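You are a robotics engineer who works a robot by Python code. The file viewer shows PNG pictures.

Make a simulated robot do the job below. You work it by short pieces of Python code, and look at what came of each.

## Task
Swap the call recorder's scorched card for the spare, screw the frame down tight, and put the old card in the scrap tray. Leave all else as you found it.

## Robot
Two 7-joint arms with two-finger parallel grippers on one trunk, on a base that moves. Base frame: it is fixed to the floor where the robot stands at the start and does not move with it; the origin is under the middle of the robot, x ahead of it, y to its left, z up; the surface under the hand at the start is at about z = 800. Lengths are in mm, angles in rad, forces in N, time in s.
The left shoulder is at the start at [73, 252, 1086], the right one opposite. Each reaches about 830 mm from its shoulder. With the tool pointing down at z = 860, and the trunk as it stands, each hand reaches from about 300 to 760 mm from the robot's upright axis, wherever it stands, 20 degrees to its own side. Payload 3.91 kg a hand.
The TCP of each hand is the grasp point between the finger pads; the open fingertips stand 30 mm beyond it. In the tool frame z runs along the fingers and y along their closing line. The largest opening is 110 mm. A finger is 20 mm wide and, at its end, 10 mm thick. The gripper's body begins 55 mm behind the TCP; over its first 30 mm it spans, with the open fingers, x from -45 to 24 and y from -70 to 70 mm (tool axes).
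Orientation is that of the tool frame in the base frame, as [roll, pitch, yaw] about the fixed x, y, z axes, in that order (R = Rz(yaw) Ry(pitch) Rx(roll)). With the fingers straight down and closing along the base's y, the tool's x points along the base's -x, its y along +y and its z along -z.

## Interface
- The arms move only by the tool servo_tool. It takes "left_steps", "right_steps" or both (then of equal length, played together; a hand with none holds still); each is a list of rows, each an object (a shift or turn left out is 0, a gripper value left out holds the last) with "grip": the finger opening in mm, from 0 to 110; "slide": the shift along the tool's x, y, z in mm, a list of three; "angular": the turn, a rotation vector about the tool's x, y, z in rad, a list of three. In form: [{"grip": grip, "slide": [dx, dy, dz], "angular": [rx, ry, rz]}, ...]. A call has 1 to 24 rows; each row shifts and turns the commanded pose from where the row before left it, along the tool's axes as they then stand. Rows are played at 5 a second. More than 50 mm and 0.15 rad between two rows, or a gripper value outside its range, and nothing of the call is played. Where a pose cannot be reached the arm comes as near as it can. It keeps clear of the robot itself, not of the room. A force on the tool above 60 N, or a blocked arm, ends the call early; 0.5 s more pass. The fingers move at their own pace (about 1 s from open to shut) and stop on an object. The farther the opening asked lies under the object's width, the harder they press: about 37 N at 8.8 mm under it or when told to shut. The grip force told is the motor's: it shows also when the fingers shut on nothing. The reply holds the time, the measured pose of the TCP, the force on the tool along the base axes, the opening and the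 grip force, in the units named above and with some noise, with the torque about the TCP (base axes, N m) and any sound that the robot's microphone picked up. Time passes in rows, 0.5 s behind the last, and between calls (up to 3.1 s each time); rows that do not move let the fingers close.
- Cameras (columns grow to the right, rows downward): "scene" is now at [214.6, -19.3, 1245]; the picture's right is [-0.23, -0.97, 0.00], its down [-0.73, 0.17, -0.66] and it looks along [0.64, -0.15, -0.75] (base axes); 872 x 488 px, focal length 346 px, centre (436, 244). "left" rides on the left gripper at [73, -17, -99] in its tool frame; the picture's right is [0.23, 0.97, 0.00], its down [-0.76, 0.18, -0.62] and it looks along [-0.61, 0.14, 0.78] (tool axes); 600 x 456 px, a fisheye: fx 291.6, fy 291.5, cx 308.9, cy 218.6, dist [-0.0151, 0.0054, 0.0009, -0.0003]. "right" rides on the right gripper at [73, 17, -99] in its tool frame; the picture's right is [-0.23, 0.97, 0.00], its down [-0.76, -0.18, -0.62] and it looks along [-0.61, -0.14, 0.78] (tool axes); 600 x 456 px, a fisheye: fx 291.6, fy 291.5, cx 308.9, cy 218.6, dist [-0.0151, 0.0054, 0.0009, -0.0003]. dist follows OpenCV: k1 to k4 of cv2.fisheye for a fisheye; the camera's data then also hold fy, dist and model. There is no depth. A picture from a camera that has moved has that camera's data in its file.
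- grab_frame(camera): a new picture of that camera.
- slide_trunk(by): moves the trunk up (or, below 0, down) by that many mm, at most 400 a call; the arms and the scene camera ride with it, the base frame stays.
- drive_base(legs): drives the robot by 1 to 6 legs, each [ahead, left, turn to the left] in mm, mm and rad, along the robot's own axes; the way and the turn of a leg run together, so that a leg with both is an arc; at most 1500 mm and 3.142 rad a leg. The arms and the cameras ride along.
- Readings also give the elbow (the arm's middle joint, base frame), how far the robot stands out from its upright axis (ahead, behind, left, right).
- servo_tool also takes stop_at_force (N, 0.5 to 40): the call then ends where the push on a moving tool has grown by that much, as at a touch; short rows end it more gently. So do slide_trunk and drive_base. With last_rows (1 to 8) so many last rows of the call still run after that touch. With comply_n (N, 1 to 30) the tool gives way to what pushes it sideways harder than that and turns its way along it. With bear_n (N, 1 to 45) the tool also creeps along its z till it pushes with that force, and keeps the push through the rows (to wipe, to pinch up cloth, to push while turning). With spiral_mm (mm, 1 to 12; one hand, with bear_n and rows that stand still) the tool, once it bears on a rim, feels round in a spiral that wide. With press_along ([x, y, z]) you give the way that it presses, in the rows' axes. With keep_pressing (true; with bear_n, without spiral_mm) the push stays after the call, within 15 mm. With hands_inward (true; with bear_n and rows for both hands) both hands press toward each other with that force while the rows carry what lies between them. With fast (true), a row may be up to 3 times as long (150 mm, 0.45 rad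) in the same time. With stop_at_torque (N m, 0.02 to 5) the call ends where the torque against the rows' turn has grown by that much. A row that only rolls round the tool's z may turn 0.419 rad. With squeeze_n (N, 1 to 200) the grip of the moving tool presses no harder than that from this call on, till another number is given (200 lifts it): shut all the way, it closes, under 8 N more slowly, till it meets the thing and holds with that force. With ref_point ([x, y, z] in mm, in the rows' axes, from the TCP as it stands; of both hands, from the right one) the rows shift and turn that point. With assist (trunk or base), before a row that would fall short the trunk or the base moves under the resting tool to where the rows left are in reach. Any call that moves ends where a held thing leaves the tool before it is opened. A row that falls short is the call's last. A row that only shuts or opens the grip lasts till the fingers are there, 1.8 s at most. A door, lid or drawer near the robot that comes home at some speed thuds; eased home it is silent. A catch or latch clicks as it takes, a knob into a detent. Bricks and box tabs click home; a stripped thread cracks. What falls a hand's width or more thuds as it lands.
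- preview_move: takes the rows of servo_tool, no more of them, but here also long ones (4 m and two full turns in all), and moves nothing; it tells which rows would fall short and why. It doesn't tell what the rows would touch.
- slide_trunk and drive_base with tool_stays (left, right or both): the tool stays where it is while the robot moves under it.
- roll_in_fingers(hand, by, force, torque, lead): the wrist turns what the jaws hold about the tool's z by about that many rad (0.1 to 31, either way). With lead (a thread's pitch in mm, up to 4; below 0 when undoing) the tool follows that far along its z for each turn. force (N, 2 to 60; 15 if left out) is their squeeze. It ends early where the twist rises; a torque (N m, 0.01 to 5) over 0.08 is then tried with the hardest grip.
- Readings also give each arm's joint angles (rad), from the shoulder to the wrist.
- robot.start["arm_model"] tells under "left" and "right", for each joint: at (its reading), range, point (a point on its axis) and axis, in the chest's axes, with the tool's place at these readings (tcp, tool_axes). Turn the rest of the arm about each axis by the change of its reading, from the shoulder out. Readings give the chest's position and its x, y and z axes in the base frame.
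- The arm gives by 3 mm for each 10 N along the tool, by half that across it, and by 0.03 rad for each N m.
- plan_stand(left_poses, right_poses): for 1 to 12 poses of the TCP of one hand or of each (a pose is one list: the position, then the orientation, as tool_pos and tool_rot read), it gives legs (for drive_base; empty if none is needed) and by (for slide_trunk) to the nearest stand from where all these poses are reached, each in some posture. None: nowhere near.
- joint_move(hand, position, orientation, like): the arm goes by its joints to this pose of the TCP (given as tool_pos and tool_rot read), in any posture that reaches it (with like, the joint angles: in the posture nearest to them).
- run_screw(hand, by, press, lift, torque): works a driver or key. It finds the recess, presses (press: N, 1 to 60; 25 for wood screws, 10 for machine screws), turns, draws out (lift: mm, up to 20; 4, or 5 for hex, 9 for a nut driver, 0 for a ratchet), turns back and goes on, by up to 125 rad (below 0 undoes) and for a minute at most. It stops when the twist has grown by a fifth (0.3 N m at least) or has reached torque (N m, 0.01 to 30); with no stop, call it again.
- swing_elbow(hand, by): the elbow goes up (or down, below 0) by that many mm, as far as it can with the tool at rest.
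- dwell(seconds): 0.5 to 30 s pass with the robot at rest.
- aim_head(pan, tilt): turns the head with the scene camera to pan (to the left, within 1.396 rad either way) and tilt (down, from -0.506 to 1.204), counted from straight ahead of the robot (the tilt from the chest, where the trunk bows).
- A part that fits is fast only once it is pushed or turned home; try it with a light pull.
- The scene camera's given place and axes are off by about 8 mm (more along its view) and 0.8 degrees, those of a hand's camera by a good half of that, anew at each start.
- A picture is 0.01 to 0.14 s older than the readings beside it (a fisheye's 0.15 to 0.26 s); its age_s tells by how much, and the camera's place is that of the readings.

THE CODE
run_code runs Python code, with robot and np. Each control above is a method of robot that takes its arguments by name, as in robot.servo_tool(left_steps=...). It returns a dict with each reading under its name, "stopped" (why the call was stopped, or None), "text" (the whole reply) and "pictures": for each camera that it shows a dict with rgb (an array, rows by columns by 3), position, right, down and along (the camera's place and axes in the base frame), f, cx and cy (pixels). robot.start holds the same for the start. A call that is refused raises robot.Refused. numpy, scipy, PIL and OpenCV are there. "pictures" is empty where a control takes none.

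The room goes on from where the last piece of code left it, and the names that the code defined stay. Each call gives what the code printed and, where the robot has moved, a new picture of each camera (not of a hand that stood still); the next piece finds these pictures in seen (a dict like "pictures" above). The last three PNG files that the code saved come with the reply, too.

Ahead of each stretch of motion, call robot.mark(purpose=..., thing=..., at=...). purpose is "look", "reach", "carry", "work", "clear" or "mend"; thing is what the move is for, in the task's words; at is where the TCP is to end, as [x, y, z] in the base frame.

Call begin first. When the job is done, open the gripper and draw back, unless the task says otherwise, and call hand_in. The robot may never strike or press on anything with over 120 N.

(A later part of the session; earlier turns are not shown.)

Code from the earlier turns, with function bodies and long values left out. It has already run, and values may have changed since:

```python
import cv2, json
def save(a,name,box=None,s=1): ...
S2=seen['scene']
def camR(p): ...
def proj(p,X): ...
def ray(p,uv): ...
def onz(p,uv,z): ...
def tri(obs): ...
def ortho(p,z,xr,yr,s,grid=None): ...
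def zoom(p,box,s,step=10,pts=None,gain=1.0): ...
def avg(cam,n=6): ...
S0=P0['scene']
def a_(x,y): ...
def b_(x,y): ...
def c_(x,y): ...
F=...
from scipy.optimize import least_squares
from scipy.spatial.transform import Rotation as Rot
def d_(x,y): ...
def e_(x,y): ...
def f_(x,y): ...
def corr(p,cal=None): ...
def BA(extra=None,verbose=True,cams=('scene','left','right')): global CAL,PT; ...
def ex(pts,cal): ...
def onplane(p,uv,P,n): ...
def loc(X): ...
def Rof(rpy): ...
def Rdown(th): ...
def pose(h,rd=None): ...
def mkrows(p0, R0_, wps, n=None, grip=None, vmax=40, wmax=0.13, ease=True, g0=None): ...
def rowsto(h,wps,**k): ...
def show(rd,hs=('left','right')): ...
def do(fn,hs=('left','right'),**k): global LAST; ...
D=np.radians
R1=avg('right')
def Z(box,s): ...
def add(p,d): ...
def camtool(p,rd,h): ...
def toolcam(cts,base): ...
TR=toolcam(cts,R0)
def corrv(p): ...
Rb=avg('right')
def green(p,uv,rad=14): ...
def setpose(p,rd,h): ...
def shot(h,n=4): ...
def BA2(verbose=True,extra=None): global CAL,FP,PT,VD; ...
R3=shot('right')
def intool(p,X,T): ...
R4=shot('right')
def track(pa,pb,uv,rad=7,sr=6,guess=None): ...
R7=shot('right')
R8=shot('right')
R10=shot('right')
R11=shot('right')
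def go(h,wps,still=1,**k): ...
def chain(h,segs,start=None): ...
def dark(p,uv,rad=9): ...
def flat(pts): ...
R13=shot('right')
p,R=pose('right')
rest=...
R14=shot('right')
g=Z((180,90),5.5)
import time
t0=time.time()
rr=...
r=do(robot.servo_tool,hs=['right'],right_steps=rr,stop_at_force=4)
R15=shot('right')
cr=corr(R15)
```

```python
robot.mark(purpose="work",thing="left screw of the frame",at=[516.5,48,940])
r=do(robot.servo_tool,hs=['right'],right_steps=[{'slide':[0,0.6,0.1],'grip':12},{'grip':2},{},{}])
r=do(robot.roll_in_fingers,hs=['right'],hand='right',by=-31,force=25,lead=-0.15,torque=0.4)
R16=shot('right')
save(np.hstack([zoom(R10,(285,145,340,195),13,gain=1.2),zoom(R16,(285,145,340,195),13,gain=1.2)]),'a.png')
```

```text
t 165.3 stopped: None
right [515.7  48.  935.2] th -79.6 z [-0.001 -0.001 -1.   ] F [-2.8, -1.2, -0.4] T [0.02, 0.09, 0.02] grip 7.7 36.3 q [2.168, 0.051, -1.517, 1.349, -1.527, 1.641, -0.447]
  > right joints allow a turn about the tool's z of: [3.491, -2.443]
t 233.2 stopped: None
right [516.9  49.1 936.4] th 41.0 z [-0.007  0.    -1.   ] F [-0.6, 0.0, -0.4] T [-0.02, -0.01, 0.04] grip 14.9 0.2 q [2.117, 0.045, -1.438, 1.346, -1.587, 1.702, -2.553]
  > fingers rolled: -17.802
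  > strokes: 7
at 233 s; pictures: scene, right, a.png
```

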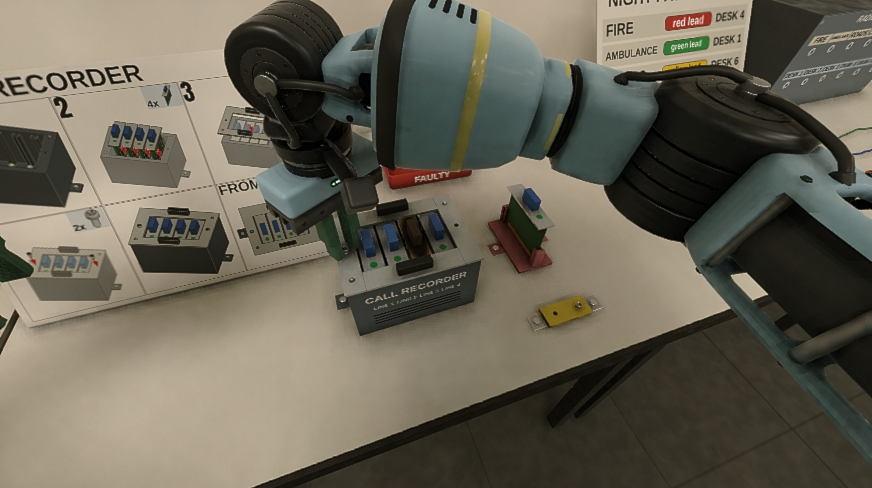

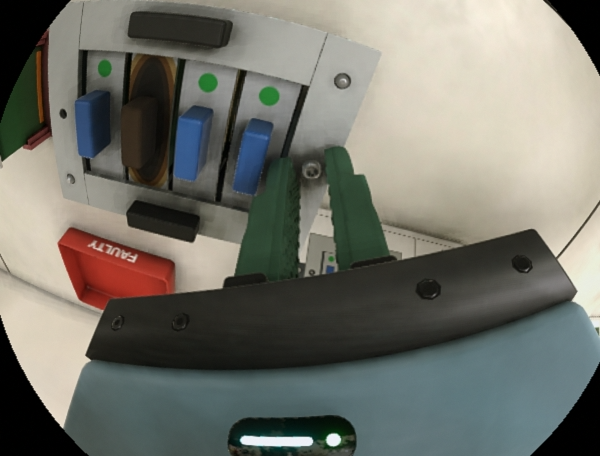

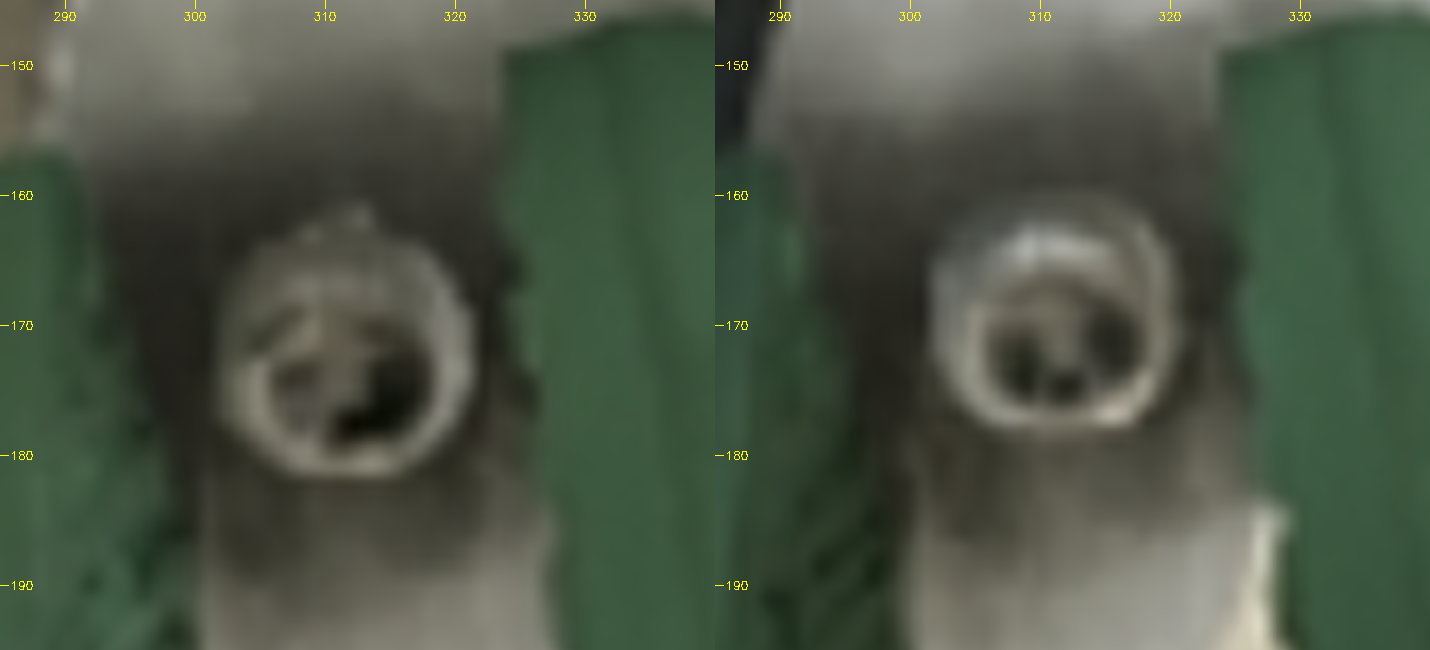

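```python
def pnp(p,obs,T=TR,sr=0.004,stt=2.0):
    # tool pose from known marks, with the reading as a weak prior
    t,R=p['tool']; ct=corr(T)
    X=np.array([PT[k] if isinstance(k,str) else k for k,_ in obs]); U=np.array([uv for _,uv in obs],float)
    def f(x):
        Rn=R@Rot.from_rotvec(x[3:]).as_matrix(); tn=t+x[:3]
        return np.concatenate([((proj(ct,(X-tn)@Rn)-U)/0.35).ravel(),x[:3]/stt,x[3:]/sr])
    s=least_squares(f,np.zeros(6),loss='soft_l1'); x=s.x
    tn,Rn=t+x[:3],R@Rot.from_rotvec(x[3:]).as_matrix()
    print('pnp shift',x[:3].round(2),(x[3:]*1000).round(1),'res',np.linalg.norm(proj(ct,(X-tn)@Rn)-U,axis=1).round(2))
    return tn,Rn
o=[('led1',green(R16,(269,96),14)),('led2',green(R16,(207,83),13)),('led4',green(R16,(105,68),11))]
print(o)
tn,Rn=pnp(R16,o); print(tn.round(2),'screw(seated) in tool',(Rn.T@(PT['scrL']-tn)).round(2),'frame z',(Rn.T@(PT['winFL']-tn)).round(2))
o8=[(k,uv) for k in ('led1','led2','led4') for p,uv in F[k] if p is R8]
tn8,Rn8=pnp(R8,o8); print(tn8.round(2),(Rn8.T@(PT['scrR']-tn8)).round(2))
save(zoom(R16,(40,10,400,260),4,pts=[proj(corr(TR),Rn.T@(PT[k]-tn)) for k in PT]),'a.png')
```

```text
[('led1', array([268.79677285,  95.64766961])), ('led2', array([207.58122992,  82.24046913])), ('led4', array([104.30416892,  67.75443422]))]
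pnp shift [-0.06 -0.95  1.69] [0.9 0.7 0.3] res [0.06 0.12 0.1 ]
[516.84  48.15 938.09] screw(seated) in tool [ 1.000e-02 -7.000e-02  3.283e+01] frame z [39.48  8.02 35.03]
pnp shift [-0.14 -0.45  0.02] [-0.1  0.   0.4] res [0.04 0.05 0.04]
[542.56 -97.25 937.92] [-0.12 -0.57 32.81]
at 233 s; pictures: a.png
```

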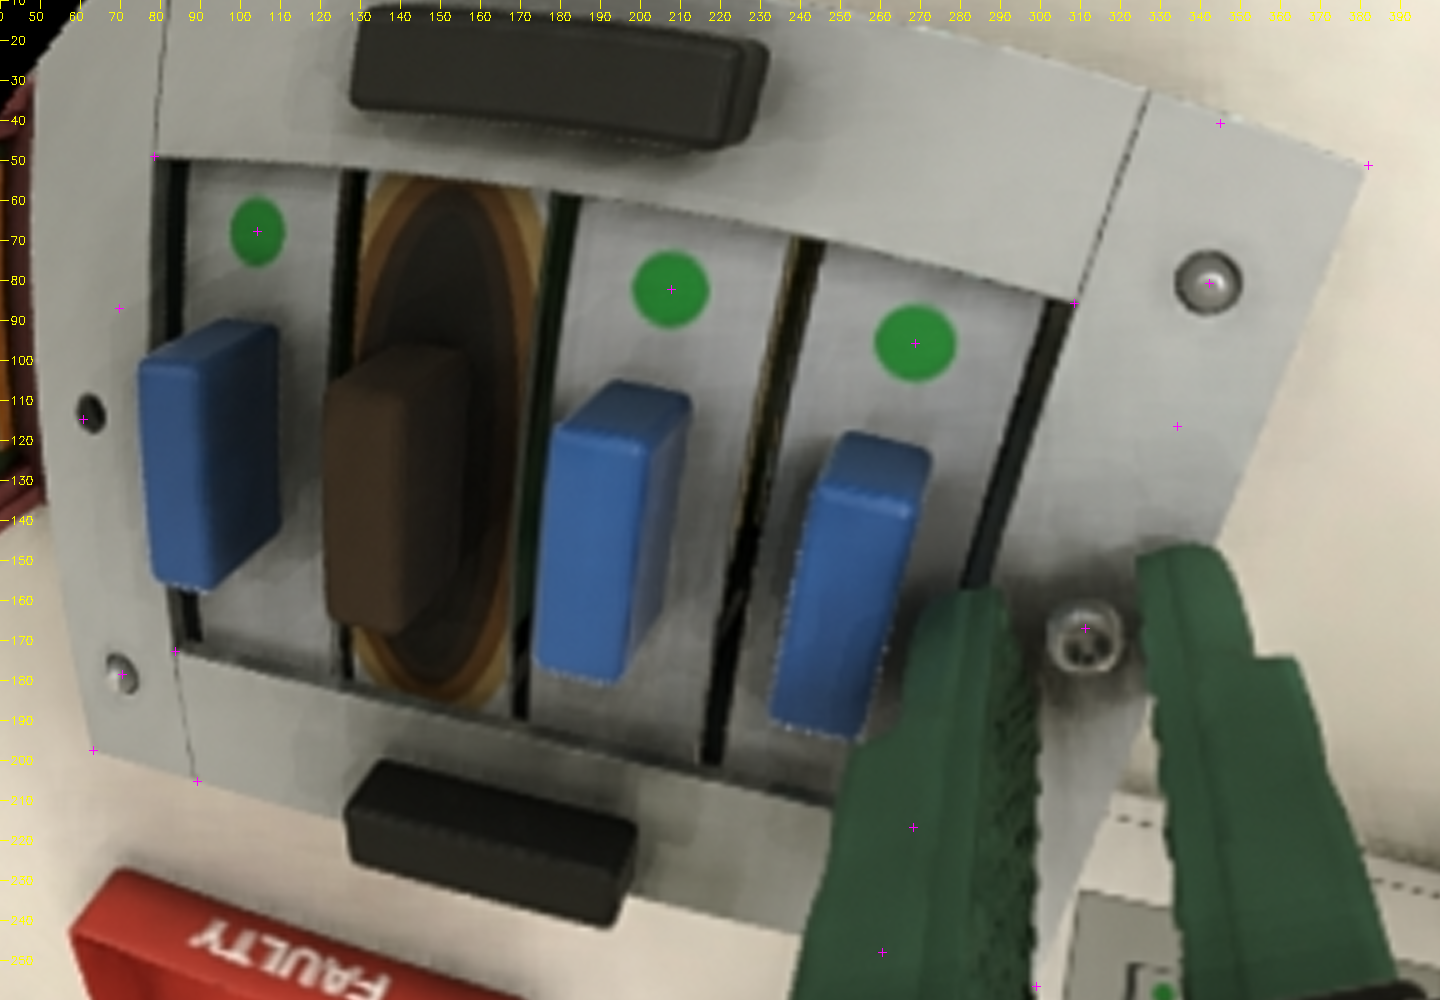

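```python
r=do(robot.servo_tool,hs=['right'],right_steps=[{'slide':[0,0,1.3]},{'slide':[0,0,1.2]}])
r=do(robot.roll_in_fingers,hs=['right'],hand='right',by=-25,force=25,lead=-0.5)
R17=shot('right'); rd17=r
save(np.hstack([zoom(R11,(285,145,340,195),13,gain=1.2),zoom(R17,(285,145,340,195),13,gain=1.2)]),'a.png')
```

```text
t 233.7 stopped: None
right [515.6  48.5 935.7] th 41.0 z [-0.007  0.    -1.   ] F [-0.5, -0.1, 0.4] T [0.04, -0.01, -0.02] grip 14.9 0.1 q [2.114, 0.045, -1.442, 1.346, -1.59, 1.698, -2.553]
  > right joints allow a turn about the tool's z of: [5.585, -0.349]
t 295.7 stopped: it has come off its thread and is still held
right [516.5  48.2 942.7] th 41.2 z [-0.004  0.001 -1.   ] F [-0.4, -1.1, 0.4] T [-0.01, 0.01, -0.03] grip 8.2 23.6 q [2.119, 0.047, -1.428, 1.351, -1.588, 1.712, -2.557]
  > fingers rolled: -15.708
  > strokes: 6
  > stopped: it has come off its thread and is still held
at 296 s; pictures: scene, right, a.png
```

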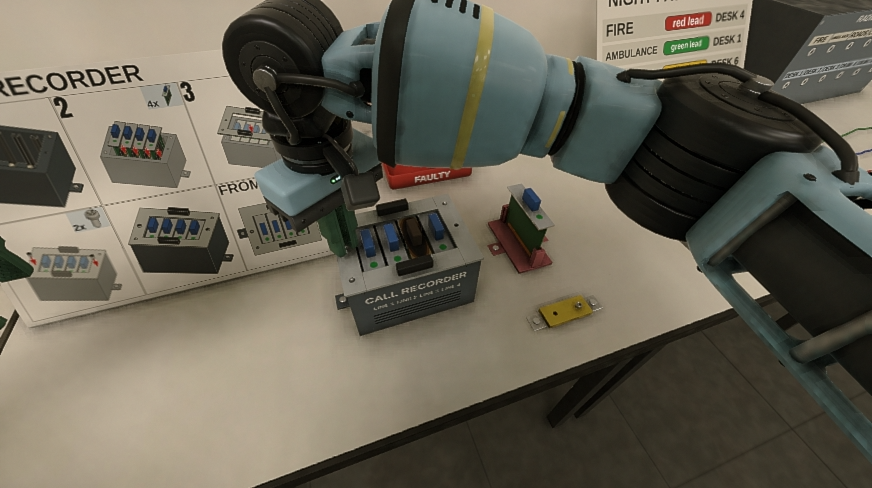

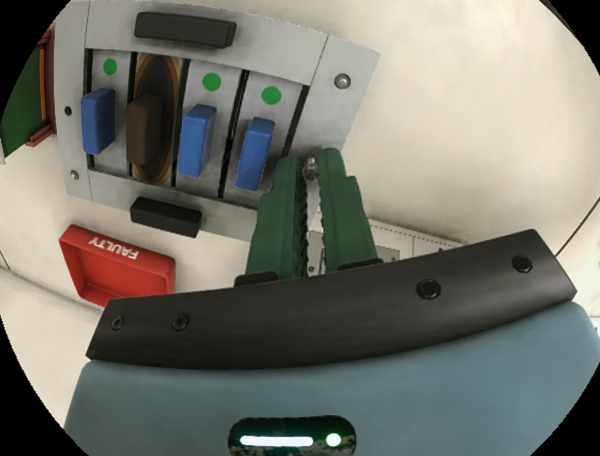

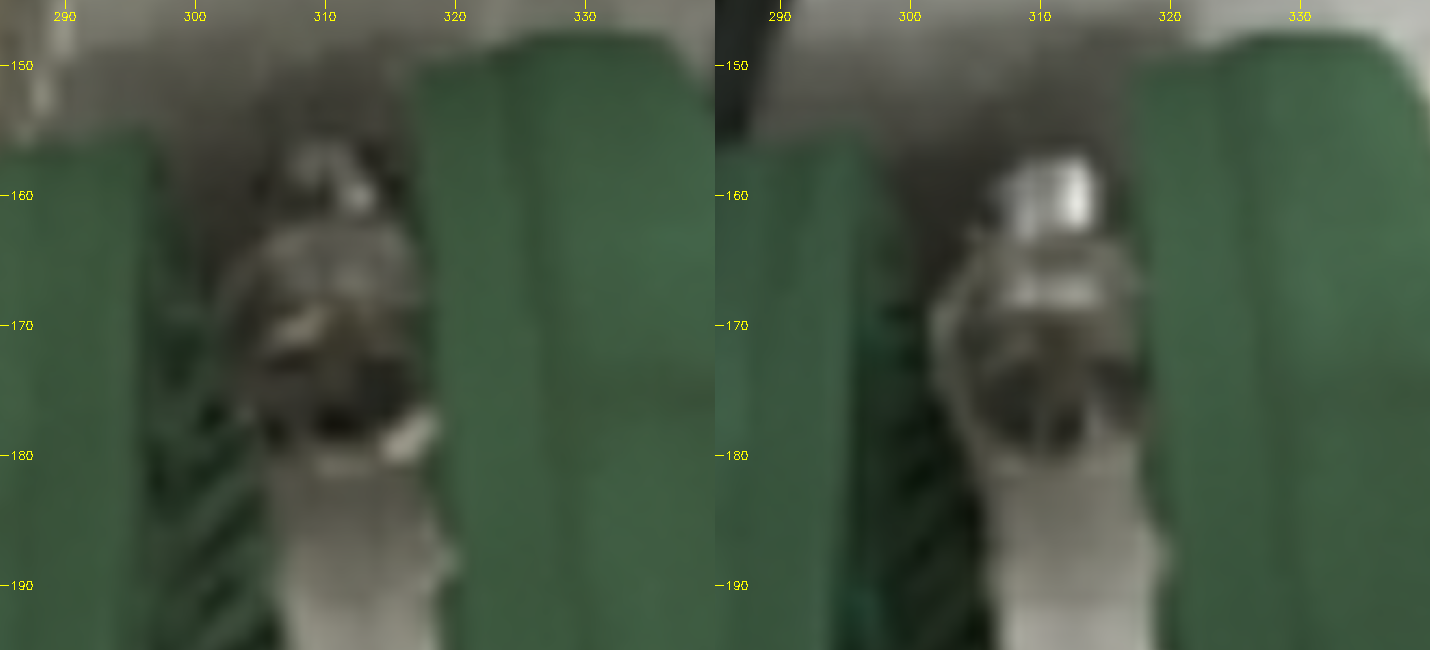

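```python
robot.mark(purpose="carry",thing="left screw, to the screw rest",at=[444,-225.5,839])
p,R=pose('right'); TH=D(10.2)
rr=chain('right',[([(p+[0,0,4],R)],dict(n=1)),([(p+[0,0,14],R)],dict(n=1)),
   ([(p+[-3,-6,32],R),((478,-60,982),Rdown(D(28))),((455,-165,965),Rdown(D(16))),((446,-216,920),Rdown(TH)),((444,-225.5,880),Rdown(TH))],dict(vmax=36,ease=False)),
   ([((444,-225.5,865),Rdown(TH))],dict(n=1)),([((444,-225.5,859),Rdown(TH))],dict(n=1))])+[{},{}]
print(len(rr),robot.preview_move(right_steps=rr)['text'])
r=do(robot.servo_tool,hs=['right'],right_steps=rr)
R18=shot('right'); rd18=r; cr=corr(R18)
save(zoom(R18,(190,110,400,210),7,gain=1.2,pts=[proj(cr,PT[k]) for k in PT]),'b.png')
```

```text
16 every row is in reach
t 298.9 stopped: None
right [ 443.4 -225.6  859.3] th 10.3 z [-0.004  0.001 -1.   ] F [-0.7, -0.1, 0.9] T [-0.01, 0.04, -0.02] grip 8.2 23.9 q [1.99, 0.918, -1.525, 2.098, -1.66, 1.562, -2.145]
  > right joints allow a turn about the tool's z of: [5.061, -0.873]
at 299 s; pictures: scene, right, b.png
```

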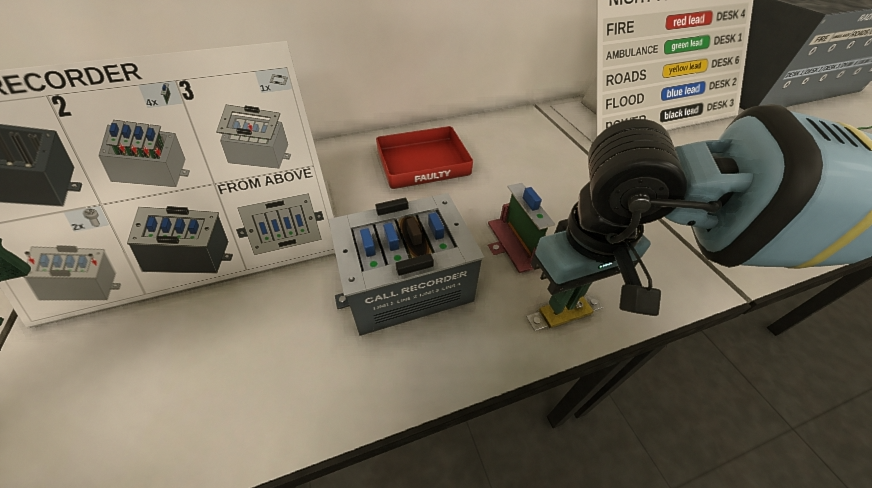

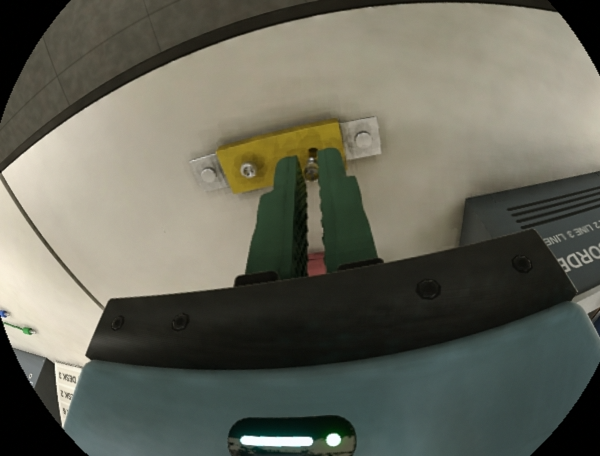

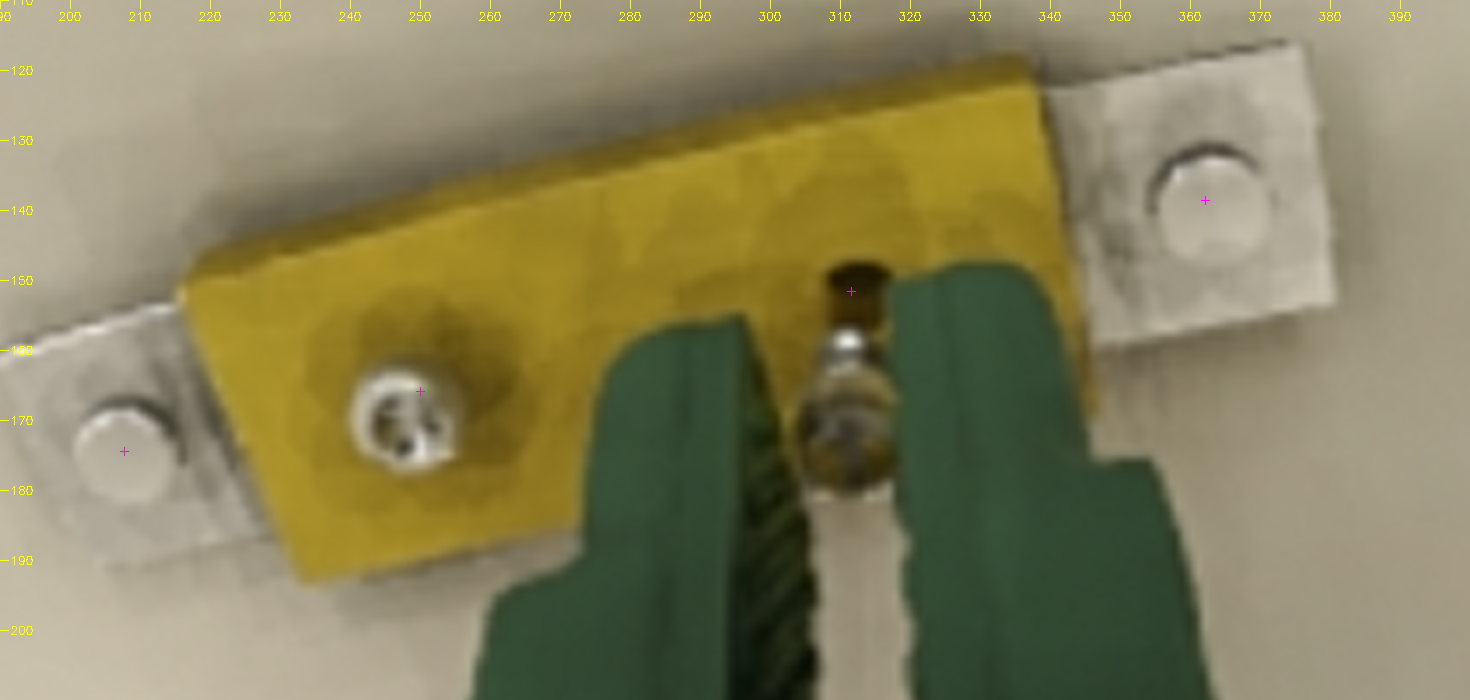

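```python
g=Z((190,110),7)
tn,Rn=pnp(R18,[('hole1',(313.2,152.4)),('boltY1',g(1211,205)),('boltY2',g(126,451))])
hv=Rn.T@(PT['hole1']-tn); print(hv.round(2))
dx,dy=hv[0]-0.0,hv[1]+0.2; dz=hv[2]-31.9
rr=[{'slide':[dx*0.6,dy*0.6,dz-16]},{'slide':[dx*0.4,dy*0.4,4]}]+[{'slide':[0,0,2]}]*3+[{'slide':[0,0,1.2]}]*5+[{},{}]
rr=[{k:[float(x) for x in v] for k,v in q.items()} for q in rr]
r=do(robot.servo_tool,hs=['right'],right_steps=rr,stop_at_force=3)
R19=shot('right'); rd19=r; cr=corr(R19)
save(zoom(R19,(190,120,400,220),7,gain=1.2,pts=[proj(cr,PT[k]) for k in PT]),'b.png')
```

```text
pnp shift [-0.16 -0.51 -0.51] [ 0.2 -0.2 -3.2] res [0.64 0.21 0.26]
[-0.87  0.82 51.13]
t 301.7 stopped: stopped in row 11 (right hand): the force on the tool changed by as much as was asked; the commanded pose now lies on the row's line, as far along as the tool got
right [ 444.4 -223.7  840.2] th 10.3 z [-0.004  0.001 -1.   ] F [0.8, 0.0, 1.3] T [0.02, 0.0, 0.0] grip 8.2 23.8 q [1.955, 0.911, -1.541, 2.084, -1.7, 1.536, -2.149]
  > right joints allow a turn about the tool's z of: [5.061, -0.873]
  > stopped in row 11 (right hand): the force on the tool changed by as much as was asked; the commanded pose now lies on the row's line, as far along as the tool got
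at 302 s; pictures: scene, right, b.png
```

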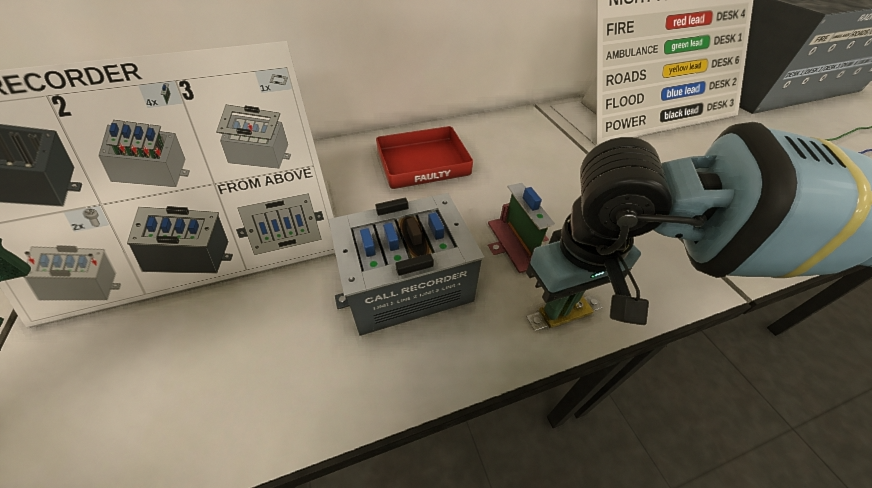

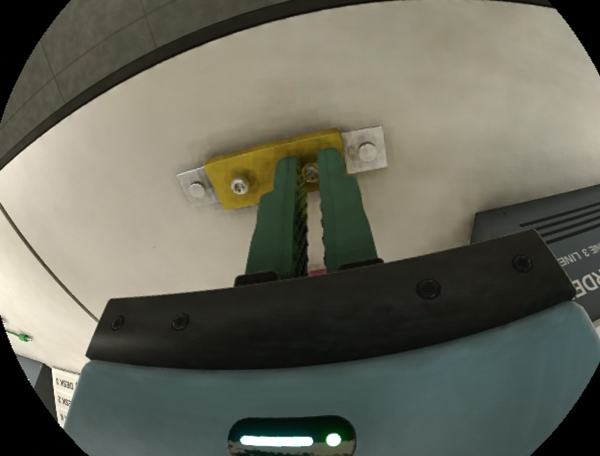

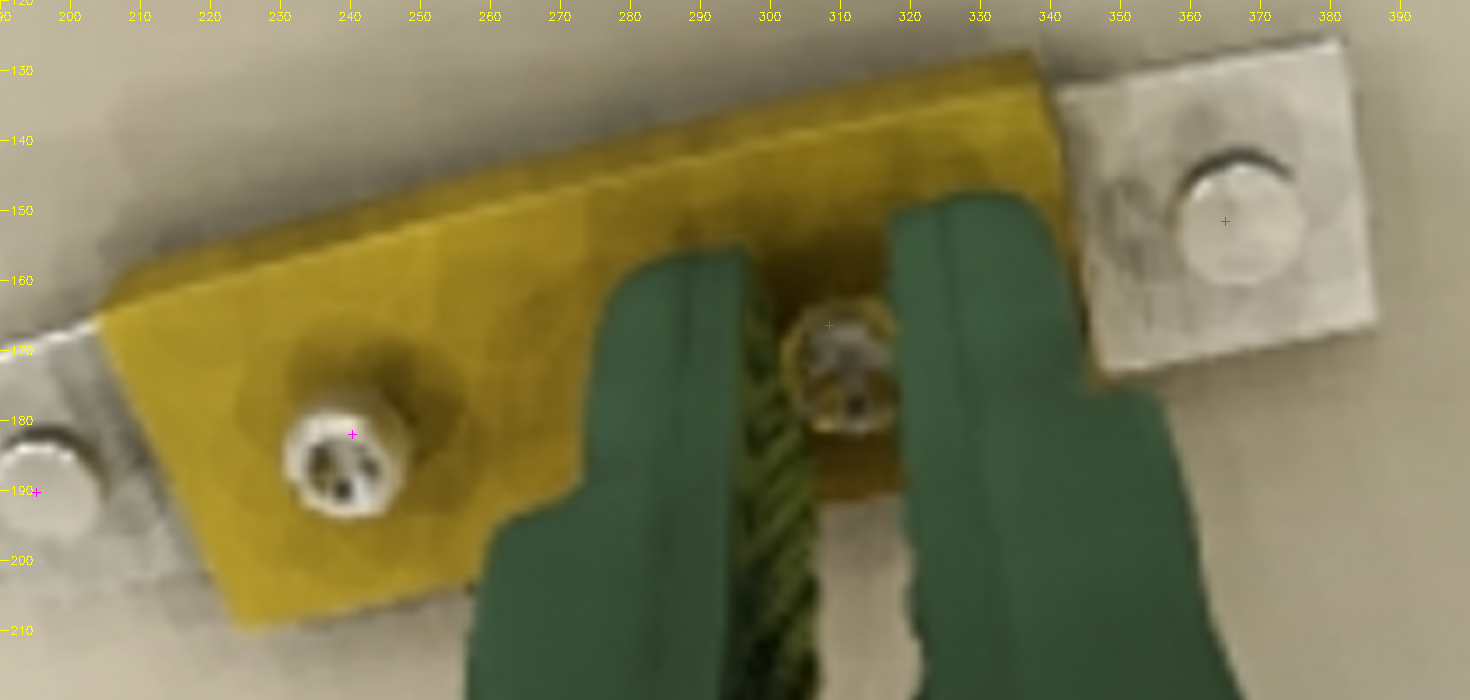

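```python
HOLE1_TCP=pose('right')[0].copy()
C=(PT['scrL']+PT['scrR'])/2; yv=PT['scrL']-PT['scrR']; yaw0=np.arctan2(-yv[0],yv[1]); print(C,np.degrees(yaw0))
def world(l):
    c,s=np.cos(yaw0),np.sin(yaw0); return np.array([C[0]+c*l[0]-s*l[1],C[1]+s*l[0]+c*l[1],l[2]])
def fixview(p,tn,Rn,T=TR):
    ct=corr(T); q=dict(p); q['position']=tn+Rn@ct['position']; q['right'],q['down'],q['along']=camR(ct)@Rn.T; return q
tn,Rn=pnp(R16,o); V16=fixview(R16,tn,Rn); V7=corrv(R7); V8=corrv(R8); Vb=corrv(Rb); V3=corrv(R3); V1=corrv(R1)
def lortho(p,z,xr,yr,s,grid=10,gain=1.0):
    xs=np.arange(xr[1],xr[0],-1/s); ys=np.arange(yr[1],yr[0],-1/s)
    XX,YY=np.meshgrid(xs,ys,indexing='ij'); c,sn=np.cos(yaw0),np.sin(yaw0)
    uv=proj(p,np.stack([C[0]+c*XX-sn*YY,C[1]+sn*XX+c*YY,np.full_like(XX,z)],-1)).astype(np.float32)
    im=np.clip(cv2.remap(np.ascontiguousarray(p['rgb']).astype(np.float32),uv[...,0],uv[...,1],cv2.INTER_CUBIC)*gain,0,255).astype(np.uint8)
    for x in np.arange(np.ceil(xr[0]/grid)*grid,xr[1],grid):
        r_=int(round((xr[1]-x)*s)); cv2.line(im,(0,r_),(8,r_),(255,255,0),1); cv2.putText(im,'%d'%x,(10,r_+4),0,0.35,(255,255,0),1)
    for y in np.arange(np.ceil(yr[0]/grid)*grid,yr[1],grid):
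        c_=int(round((yr[1]-y)*s)); cv2.line(im,(c_,0),(c_,8),(255,255,0),1); cv2.putText(im,'%d'%y,(c_-10,20),0,0.35,(255,255,0),1)
    return im
def wire(im,p,box,s,lo,hi,col=(255,0,255),W=None):
    W=W or world
    V=[W([x,y,z]) for x in (lo[0],hi[0]) for y in (lo[1],hi[1]) for z in (lo[2],hi[2])]
    for i in range(8):
        for b in (1,2,4):
            if not i&b:
                L=np.array([V[i]+(V[i|b]-V[i])*t for t in np.linspace(0,1,6)]); uv=(proj(p,L)-box[:2])*s
                cv2.polylines(im,[np.round(uv*16).astype(np.int32)],False,col,1,cv2.LINE_AA,4)
    return im
ims=[]
for V,box in ((V16,(40,0,400,260)),(V7,(260,0,590,260))):
    im=zoom(V,box,4,gain=1.3)
    for sx in (-1,1): wire(im,V,box,4,(sx*54-5,-21,903.5),(sx*54+5,21,915.5))
    for y in (45,15,-15,-45): wire(im,V,box,4,(-16,y-5,899.2),(16,y+5,919.2))
    ims.append(im)
save(ims[0],'a.png'); save(ims[1],'b.png')
save(np.hstack([lortho(corrv(S0),830,(200,420),(-260,40),2.5,20),lortho(Vb,830,(200,420),(-260,40),2.5,20)]),'c.png')
for k in PT: print(k,loc(PT[k]).round(1),end='; ')
```

```text
[529.87304481 -24.8461805  905.18478479] 10.27265699129423
pnp shift [-0.06 -0.95  1.69] [0.9 0.7 0.3] res [0.06 0.12 0.1 ]
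scrL [ -0.   74.1 905.3]; scrR [ -0.  -74.1 905.1]; pinL [-45.   74.2 903.6]; pinR [ 44.9 -74.1 903.6]; led1 [-27.7  45.1 899.2]; led2 [-27.7  15.2 899.1]; led4 [-27.9 -44.8 899.2]; cFL [-64.   86.2 902.9]; cFR [-64.2 -85.9 902.9]; cBR [ 63.6 -86.1 903.4]; bFL [-61.5  83.7 800.4]; bFR [-61.6 -83.9 800.4]; hole1 [-120.5 -181.7  807.7]; hole2 [-120.5 -217.7  807.6]; ledS [  -8.1 -201.3  886.4]; cBL [ 63.5  86.1 903.4]; boltL [3.00e-01 9.60e+01 8.04e+02]; boltS1 [  19.7 -158.   804. ]; boltS2 [  19.4 -242.2  803.9]; boltY1 [-120.2 -152.7  803.5]; boltY2 [-120.5 -246.6  803.7]; sFL [ -29.6 -188.2  885.3]; sFR [ -29.6 -213.9  885.4]; sBL [  67.1 -188.1  887.2]; winFR [-38.4 -60.5 903.6]; winBR [ 37.9 -60.9 903.5]; seamBR [ 63.9 -61.1 903.3]; winBL [ 37.8  60.7 903.5]; seamBL [ 63.2  61.2 903.5]; sBR [  69.1 -214.9  885.1]; winFL [-38.1  60.9 903.3];
at 302 s; pictures: a.png, b.png, c.png
```

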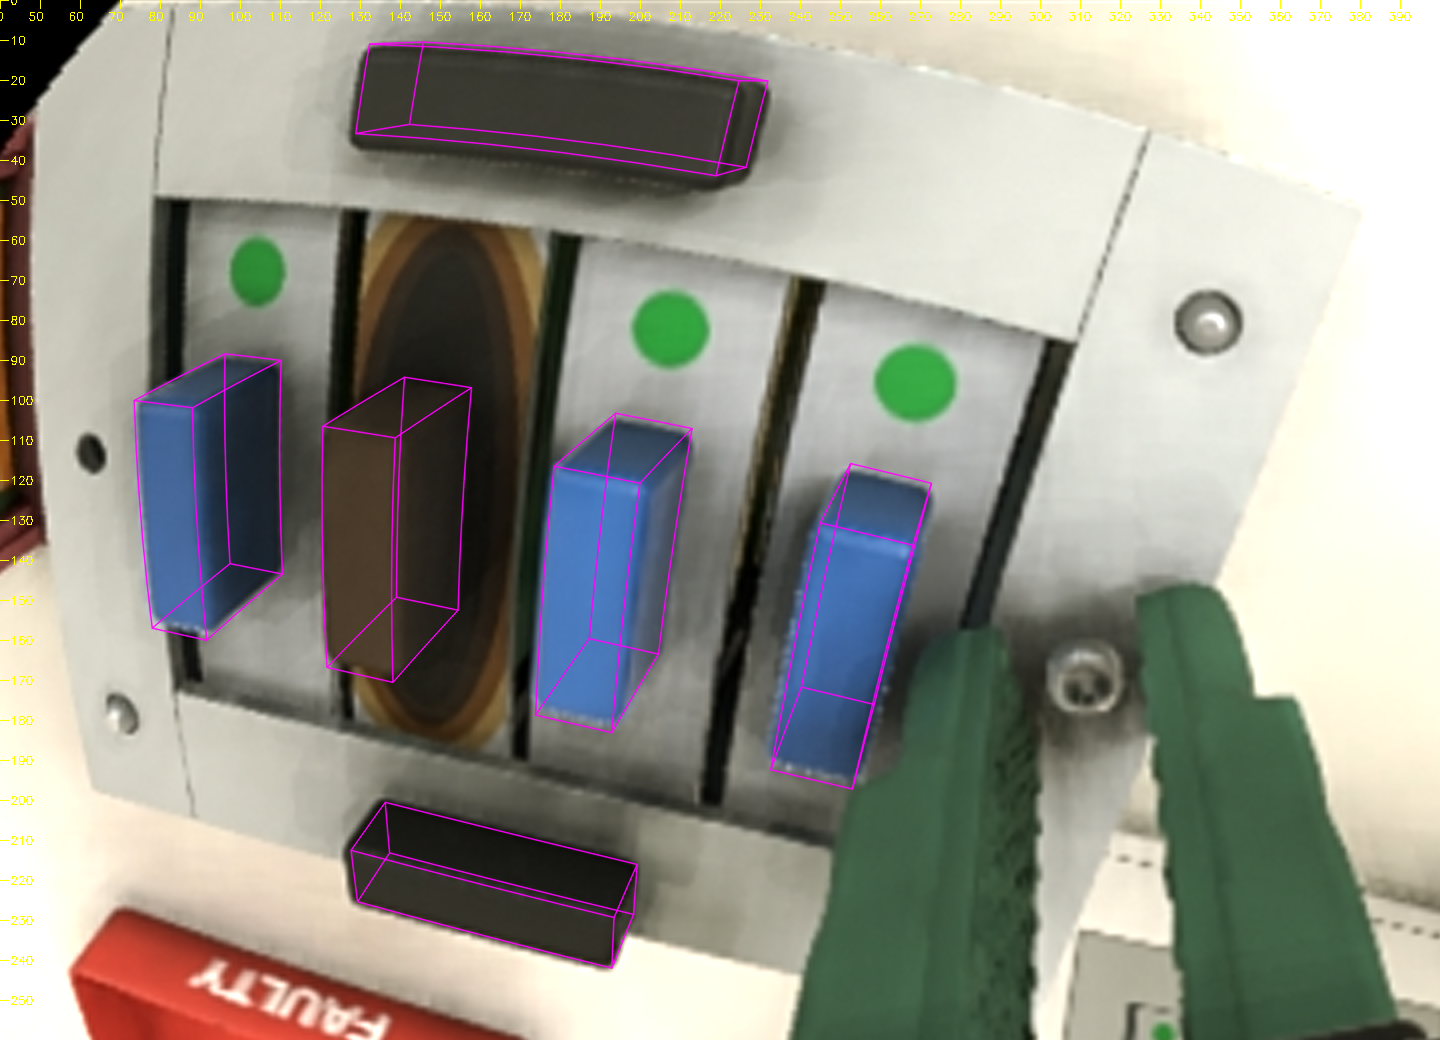

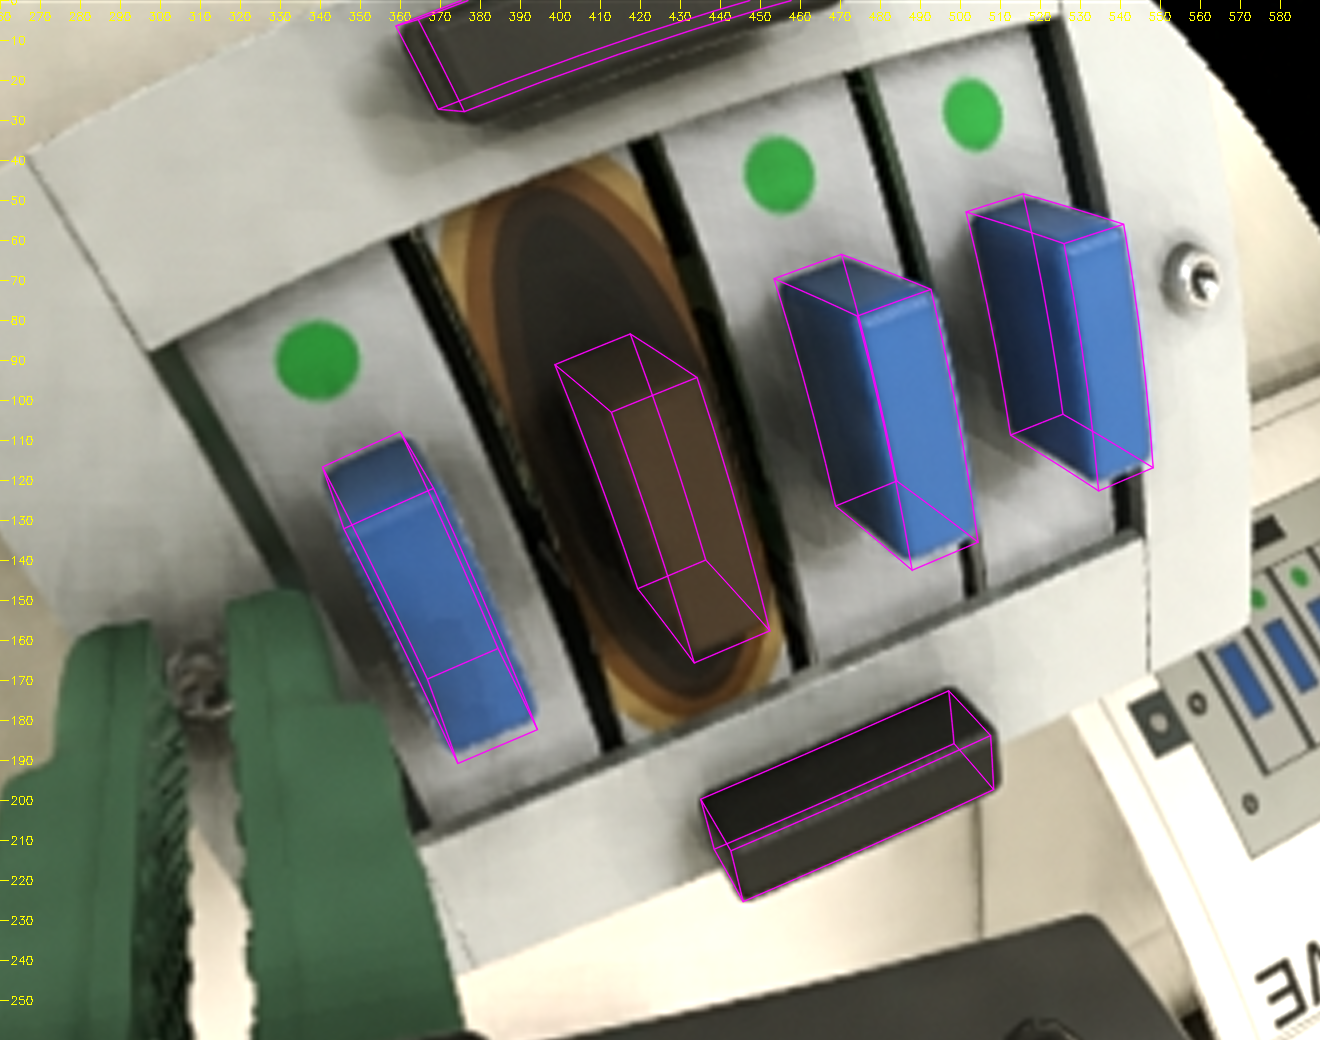

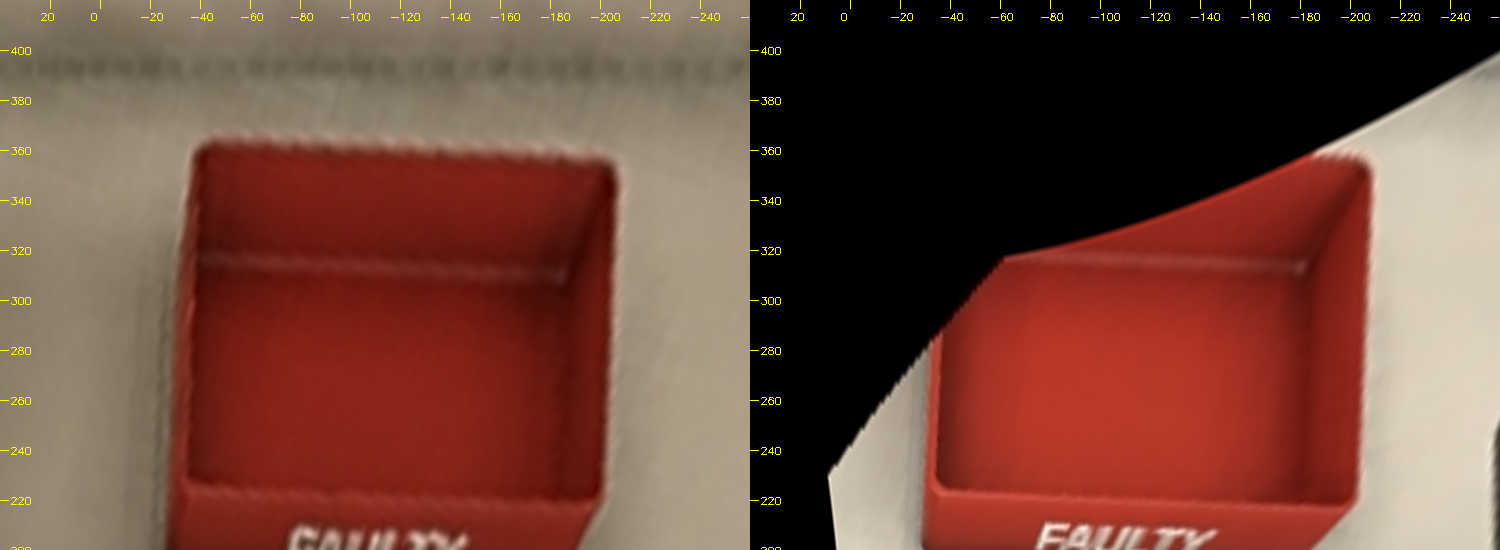

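```python
xp=np.array([np.cos(yaw0),np.sin(yaw0),0]); yp=np.array([-np.sin(yaw0),np.cos(yaw0),0]); Zv=np.array([0,0,1.])
def Rtilt(al,dyaw=0):
    x_=Rot.from_euler('z',dyaw).apply(xp)
    z=np.sin(al)*x_-np.cos(al)*Zv; x=np.cos(al)*x_+np.sin(al)*Zv; return np.column_stack([x,np.cross(z,x),z])
def P6(p,R): return [float(v) for v in p]+[float(v) for v in Rot.from_matrix(R).as_euler('xyz')]
for al in (45,55):
    pt=world([345-117*np.sin(D(al)),-110,803+117*np.cos(D(al))]); print(al,pt.round())
    print(robot.plan_stand(left_poses=[P6(pt,Rtilt(D(al),D(-8))),P6(pt+[0,0,90],Rtilt(D(al),D(-8)))])['text'])
print(robot.plan_stand(left_poses=[P6(world([0,-15,934]),Rdown(yaw0-np.pi/2)),P6(world([0,-15,1050]),Rdown(yaw0-np.pi/2))])['text'])
print(robot.plan_stand(right_poses=[P6(world([-74,-365,835]),Rdown(yaw0-np.pi/2)),P6(world([-54,0,936]),Rdown(yaw0-np.pi/2)),P6(world([20,-201,920]),Rdown(yaw0)),P6(world([0,-15,1040]),Rdown(yaw0))])['text'])
S6=avg('scene'); S6['cam']='scene'
save(np.hstack([lortho(corrv(S0),800,(-260,420),(-560,40),1.3,40),lortho(corrv(S2),800,(-260,420),(-560,40),1.3,40)]),'c.png')
```

```text
45 [808. -86. 886.]
legs: [[150.0, -150.0, 0.0]]
by: 0.0
55 [795. -89. 870.]
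legs: [[150.0, -75.0, 0.0]]
by: 0.0
legs: [[75.0, 0.0, 0.0]]
by: 0.0
legs: []
by: 0.0
at 302 s; pictures: scene, c.png
```

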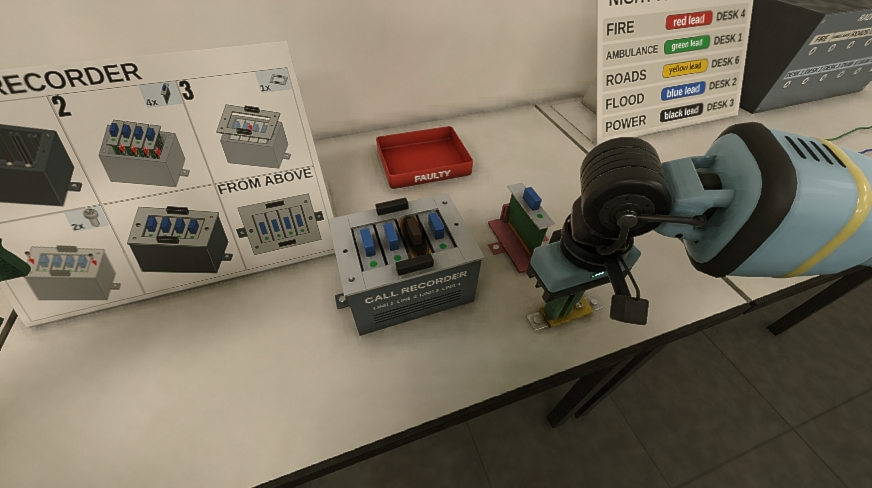

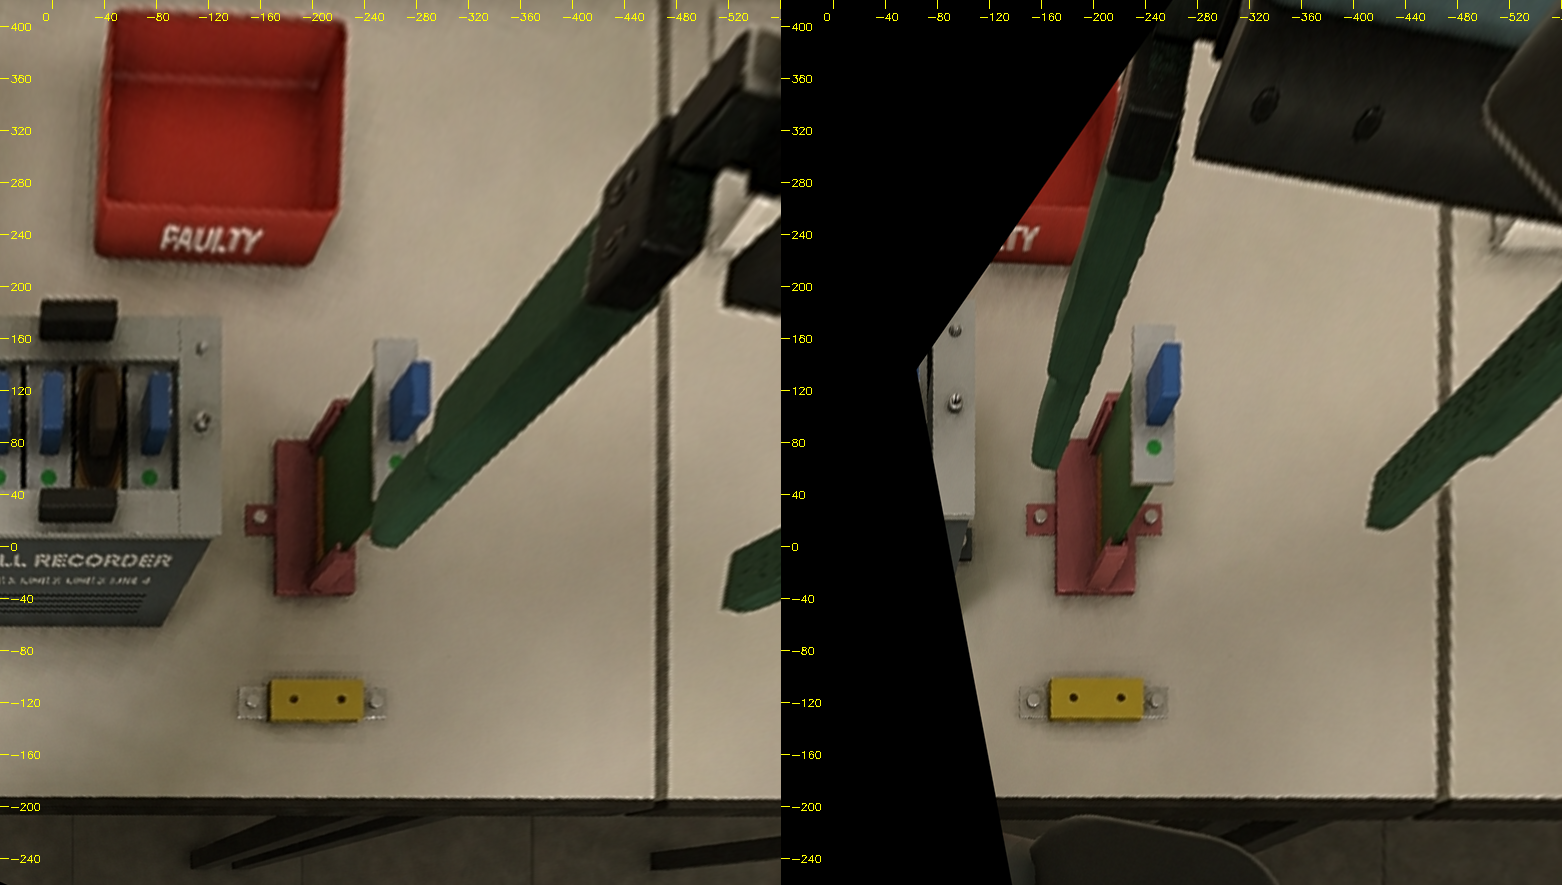

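```python
robot.mark(purpose="clear",thing="left screw in the screw rest",at=[444,-224,870])
p,R=pose('right'); THB=yaw0-np.pi/2
rr=[{'grip':17}]+chain('right',[([(p+[0,0,8],R)],dict(n=1)),([(p+[0,0,30],R)],dict(n=1))])
r=None
B=world([-54,0,938.5])
rest=mkrows(p+[0,0,30],R,[((445,-215,925),Rdown(D(0))),((455,-150,970),Rdown(D(-30))),((472,-55,975),Rdown(D(-70))),(B+[0,0,22],Rdown(THB))],vmax=32,wmax=0.14,ease=False,grip=30)
rest+=chain('right',[([(B+[0,0,9],Rdown(THB))],dict(n=1)),([(B+[0,0,3],Rdown(THB))],dict(n=1)),([(B,Rdown(THB))],dict(n=1))],start=(B+[0,0,22],Rdown(THB)))+[{},{}]
print(len(rr),len(rest),robot.preview_move(right_steps=rr+rest)['text'])
robot.mark(purpose="reach",thing="frame, by its front bar",at=[float(v) for v in B])
r=do(robot.servo_tool,hs=['right'],right_steps=rr+rest)
R20=shot('right'); cr=corr(R20)
save(zoom(R20,(200,0,560,280),4,gain=1.2,pts=[proj(cr,PT[k]) for k in PT]),'b.png')
```

```text
3 17 every row is in reach
t 306.1 stopped: None
right [476.  -35.8 938.7] th -79.5 z [ 0.002  0.004 -1.   ] F [0.1, -0.6, 0.6] T [-0.01, 0.02, 0.02] grip 30.1 0.1 q [2.204, 0.337, -1.517, 1.742, -1.477, 1.634, -0.342]
  > right joints allow a turn about the tool's z of: [3.316, -2.618]
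at 306 s; pictures: scene, right, b.png
```

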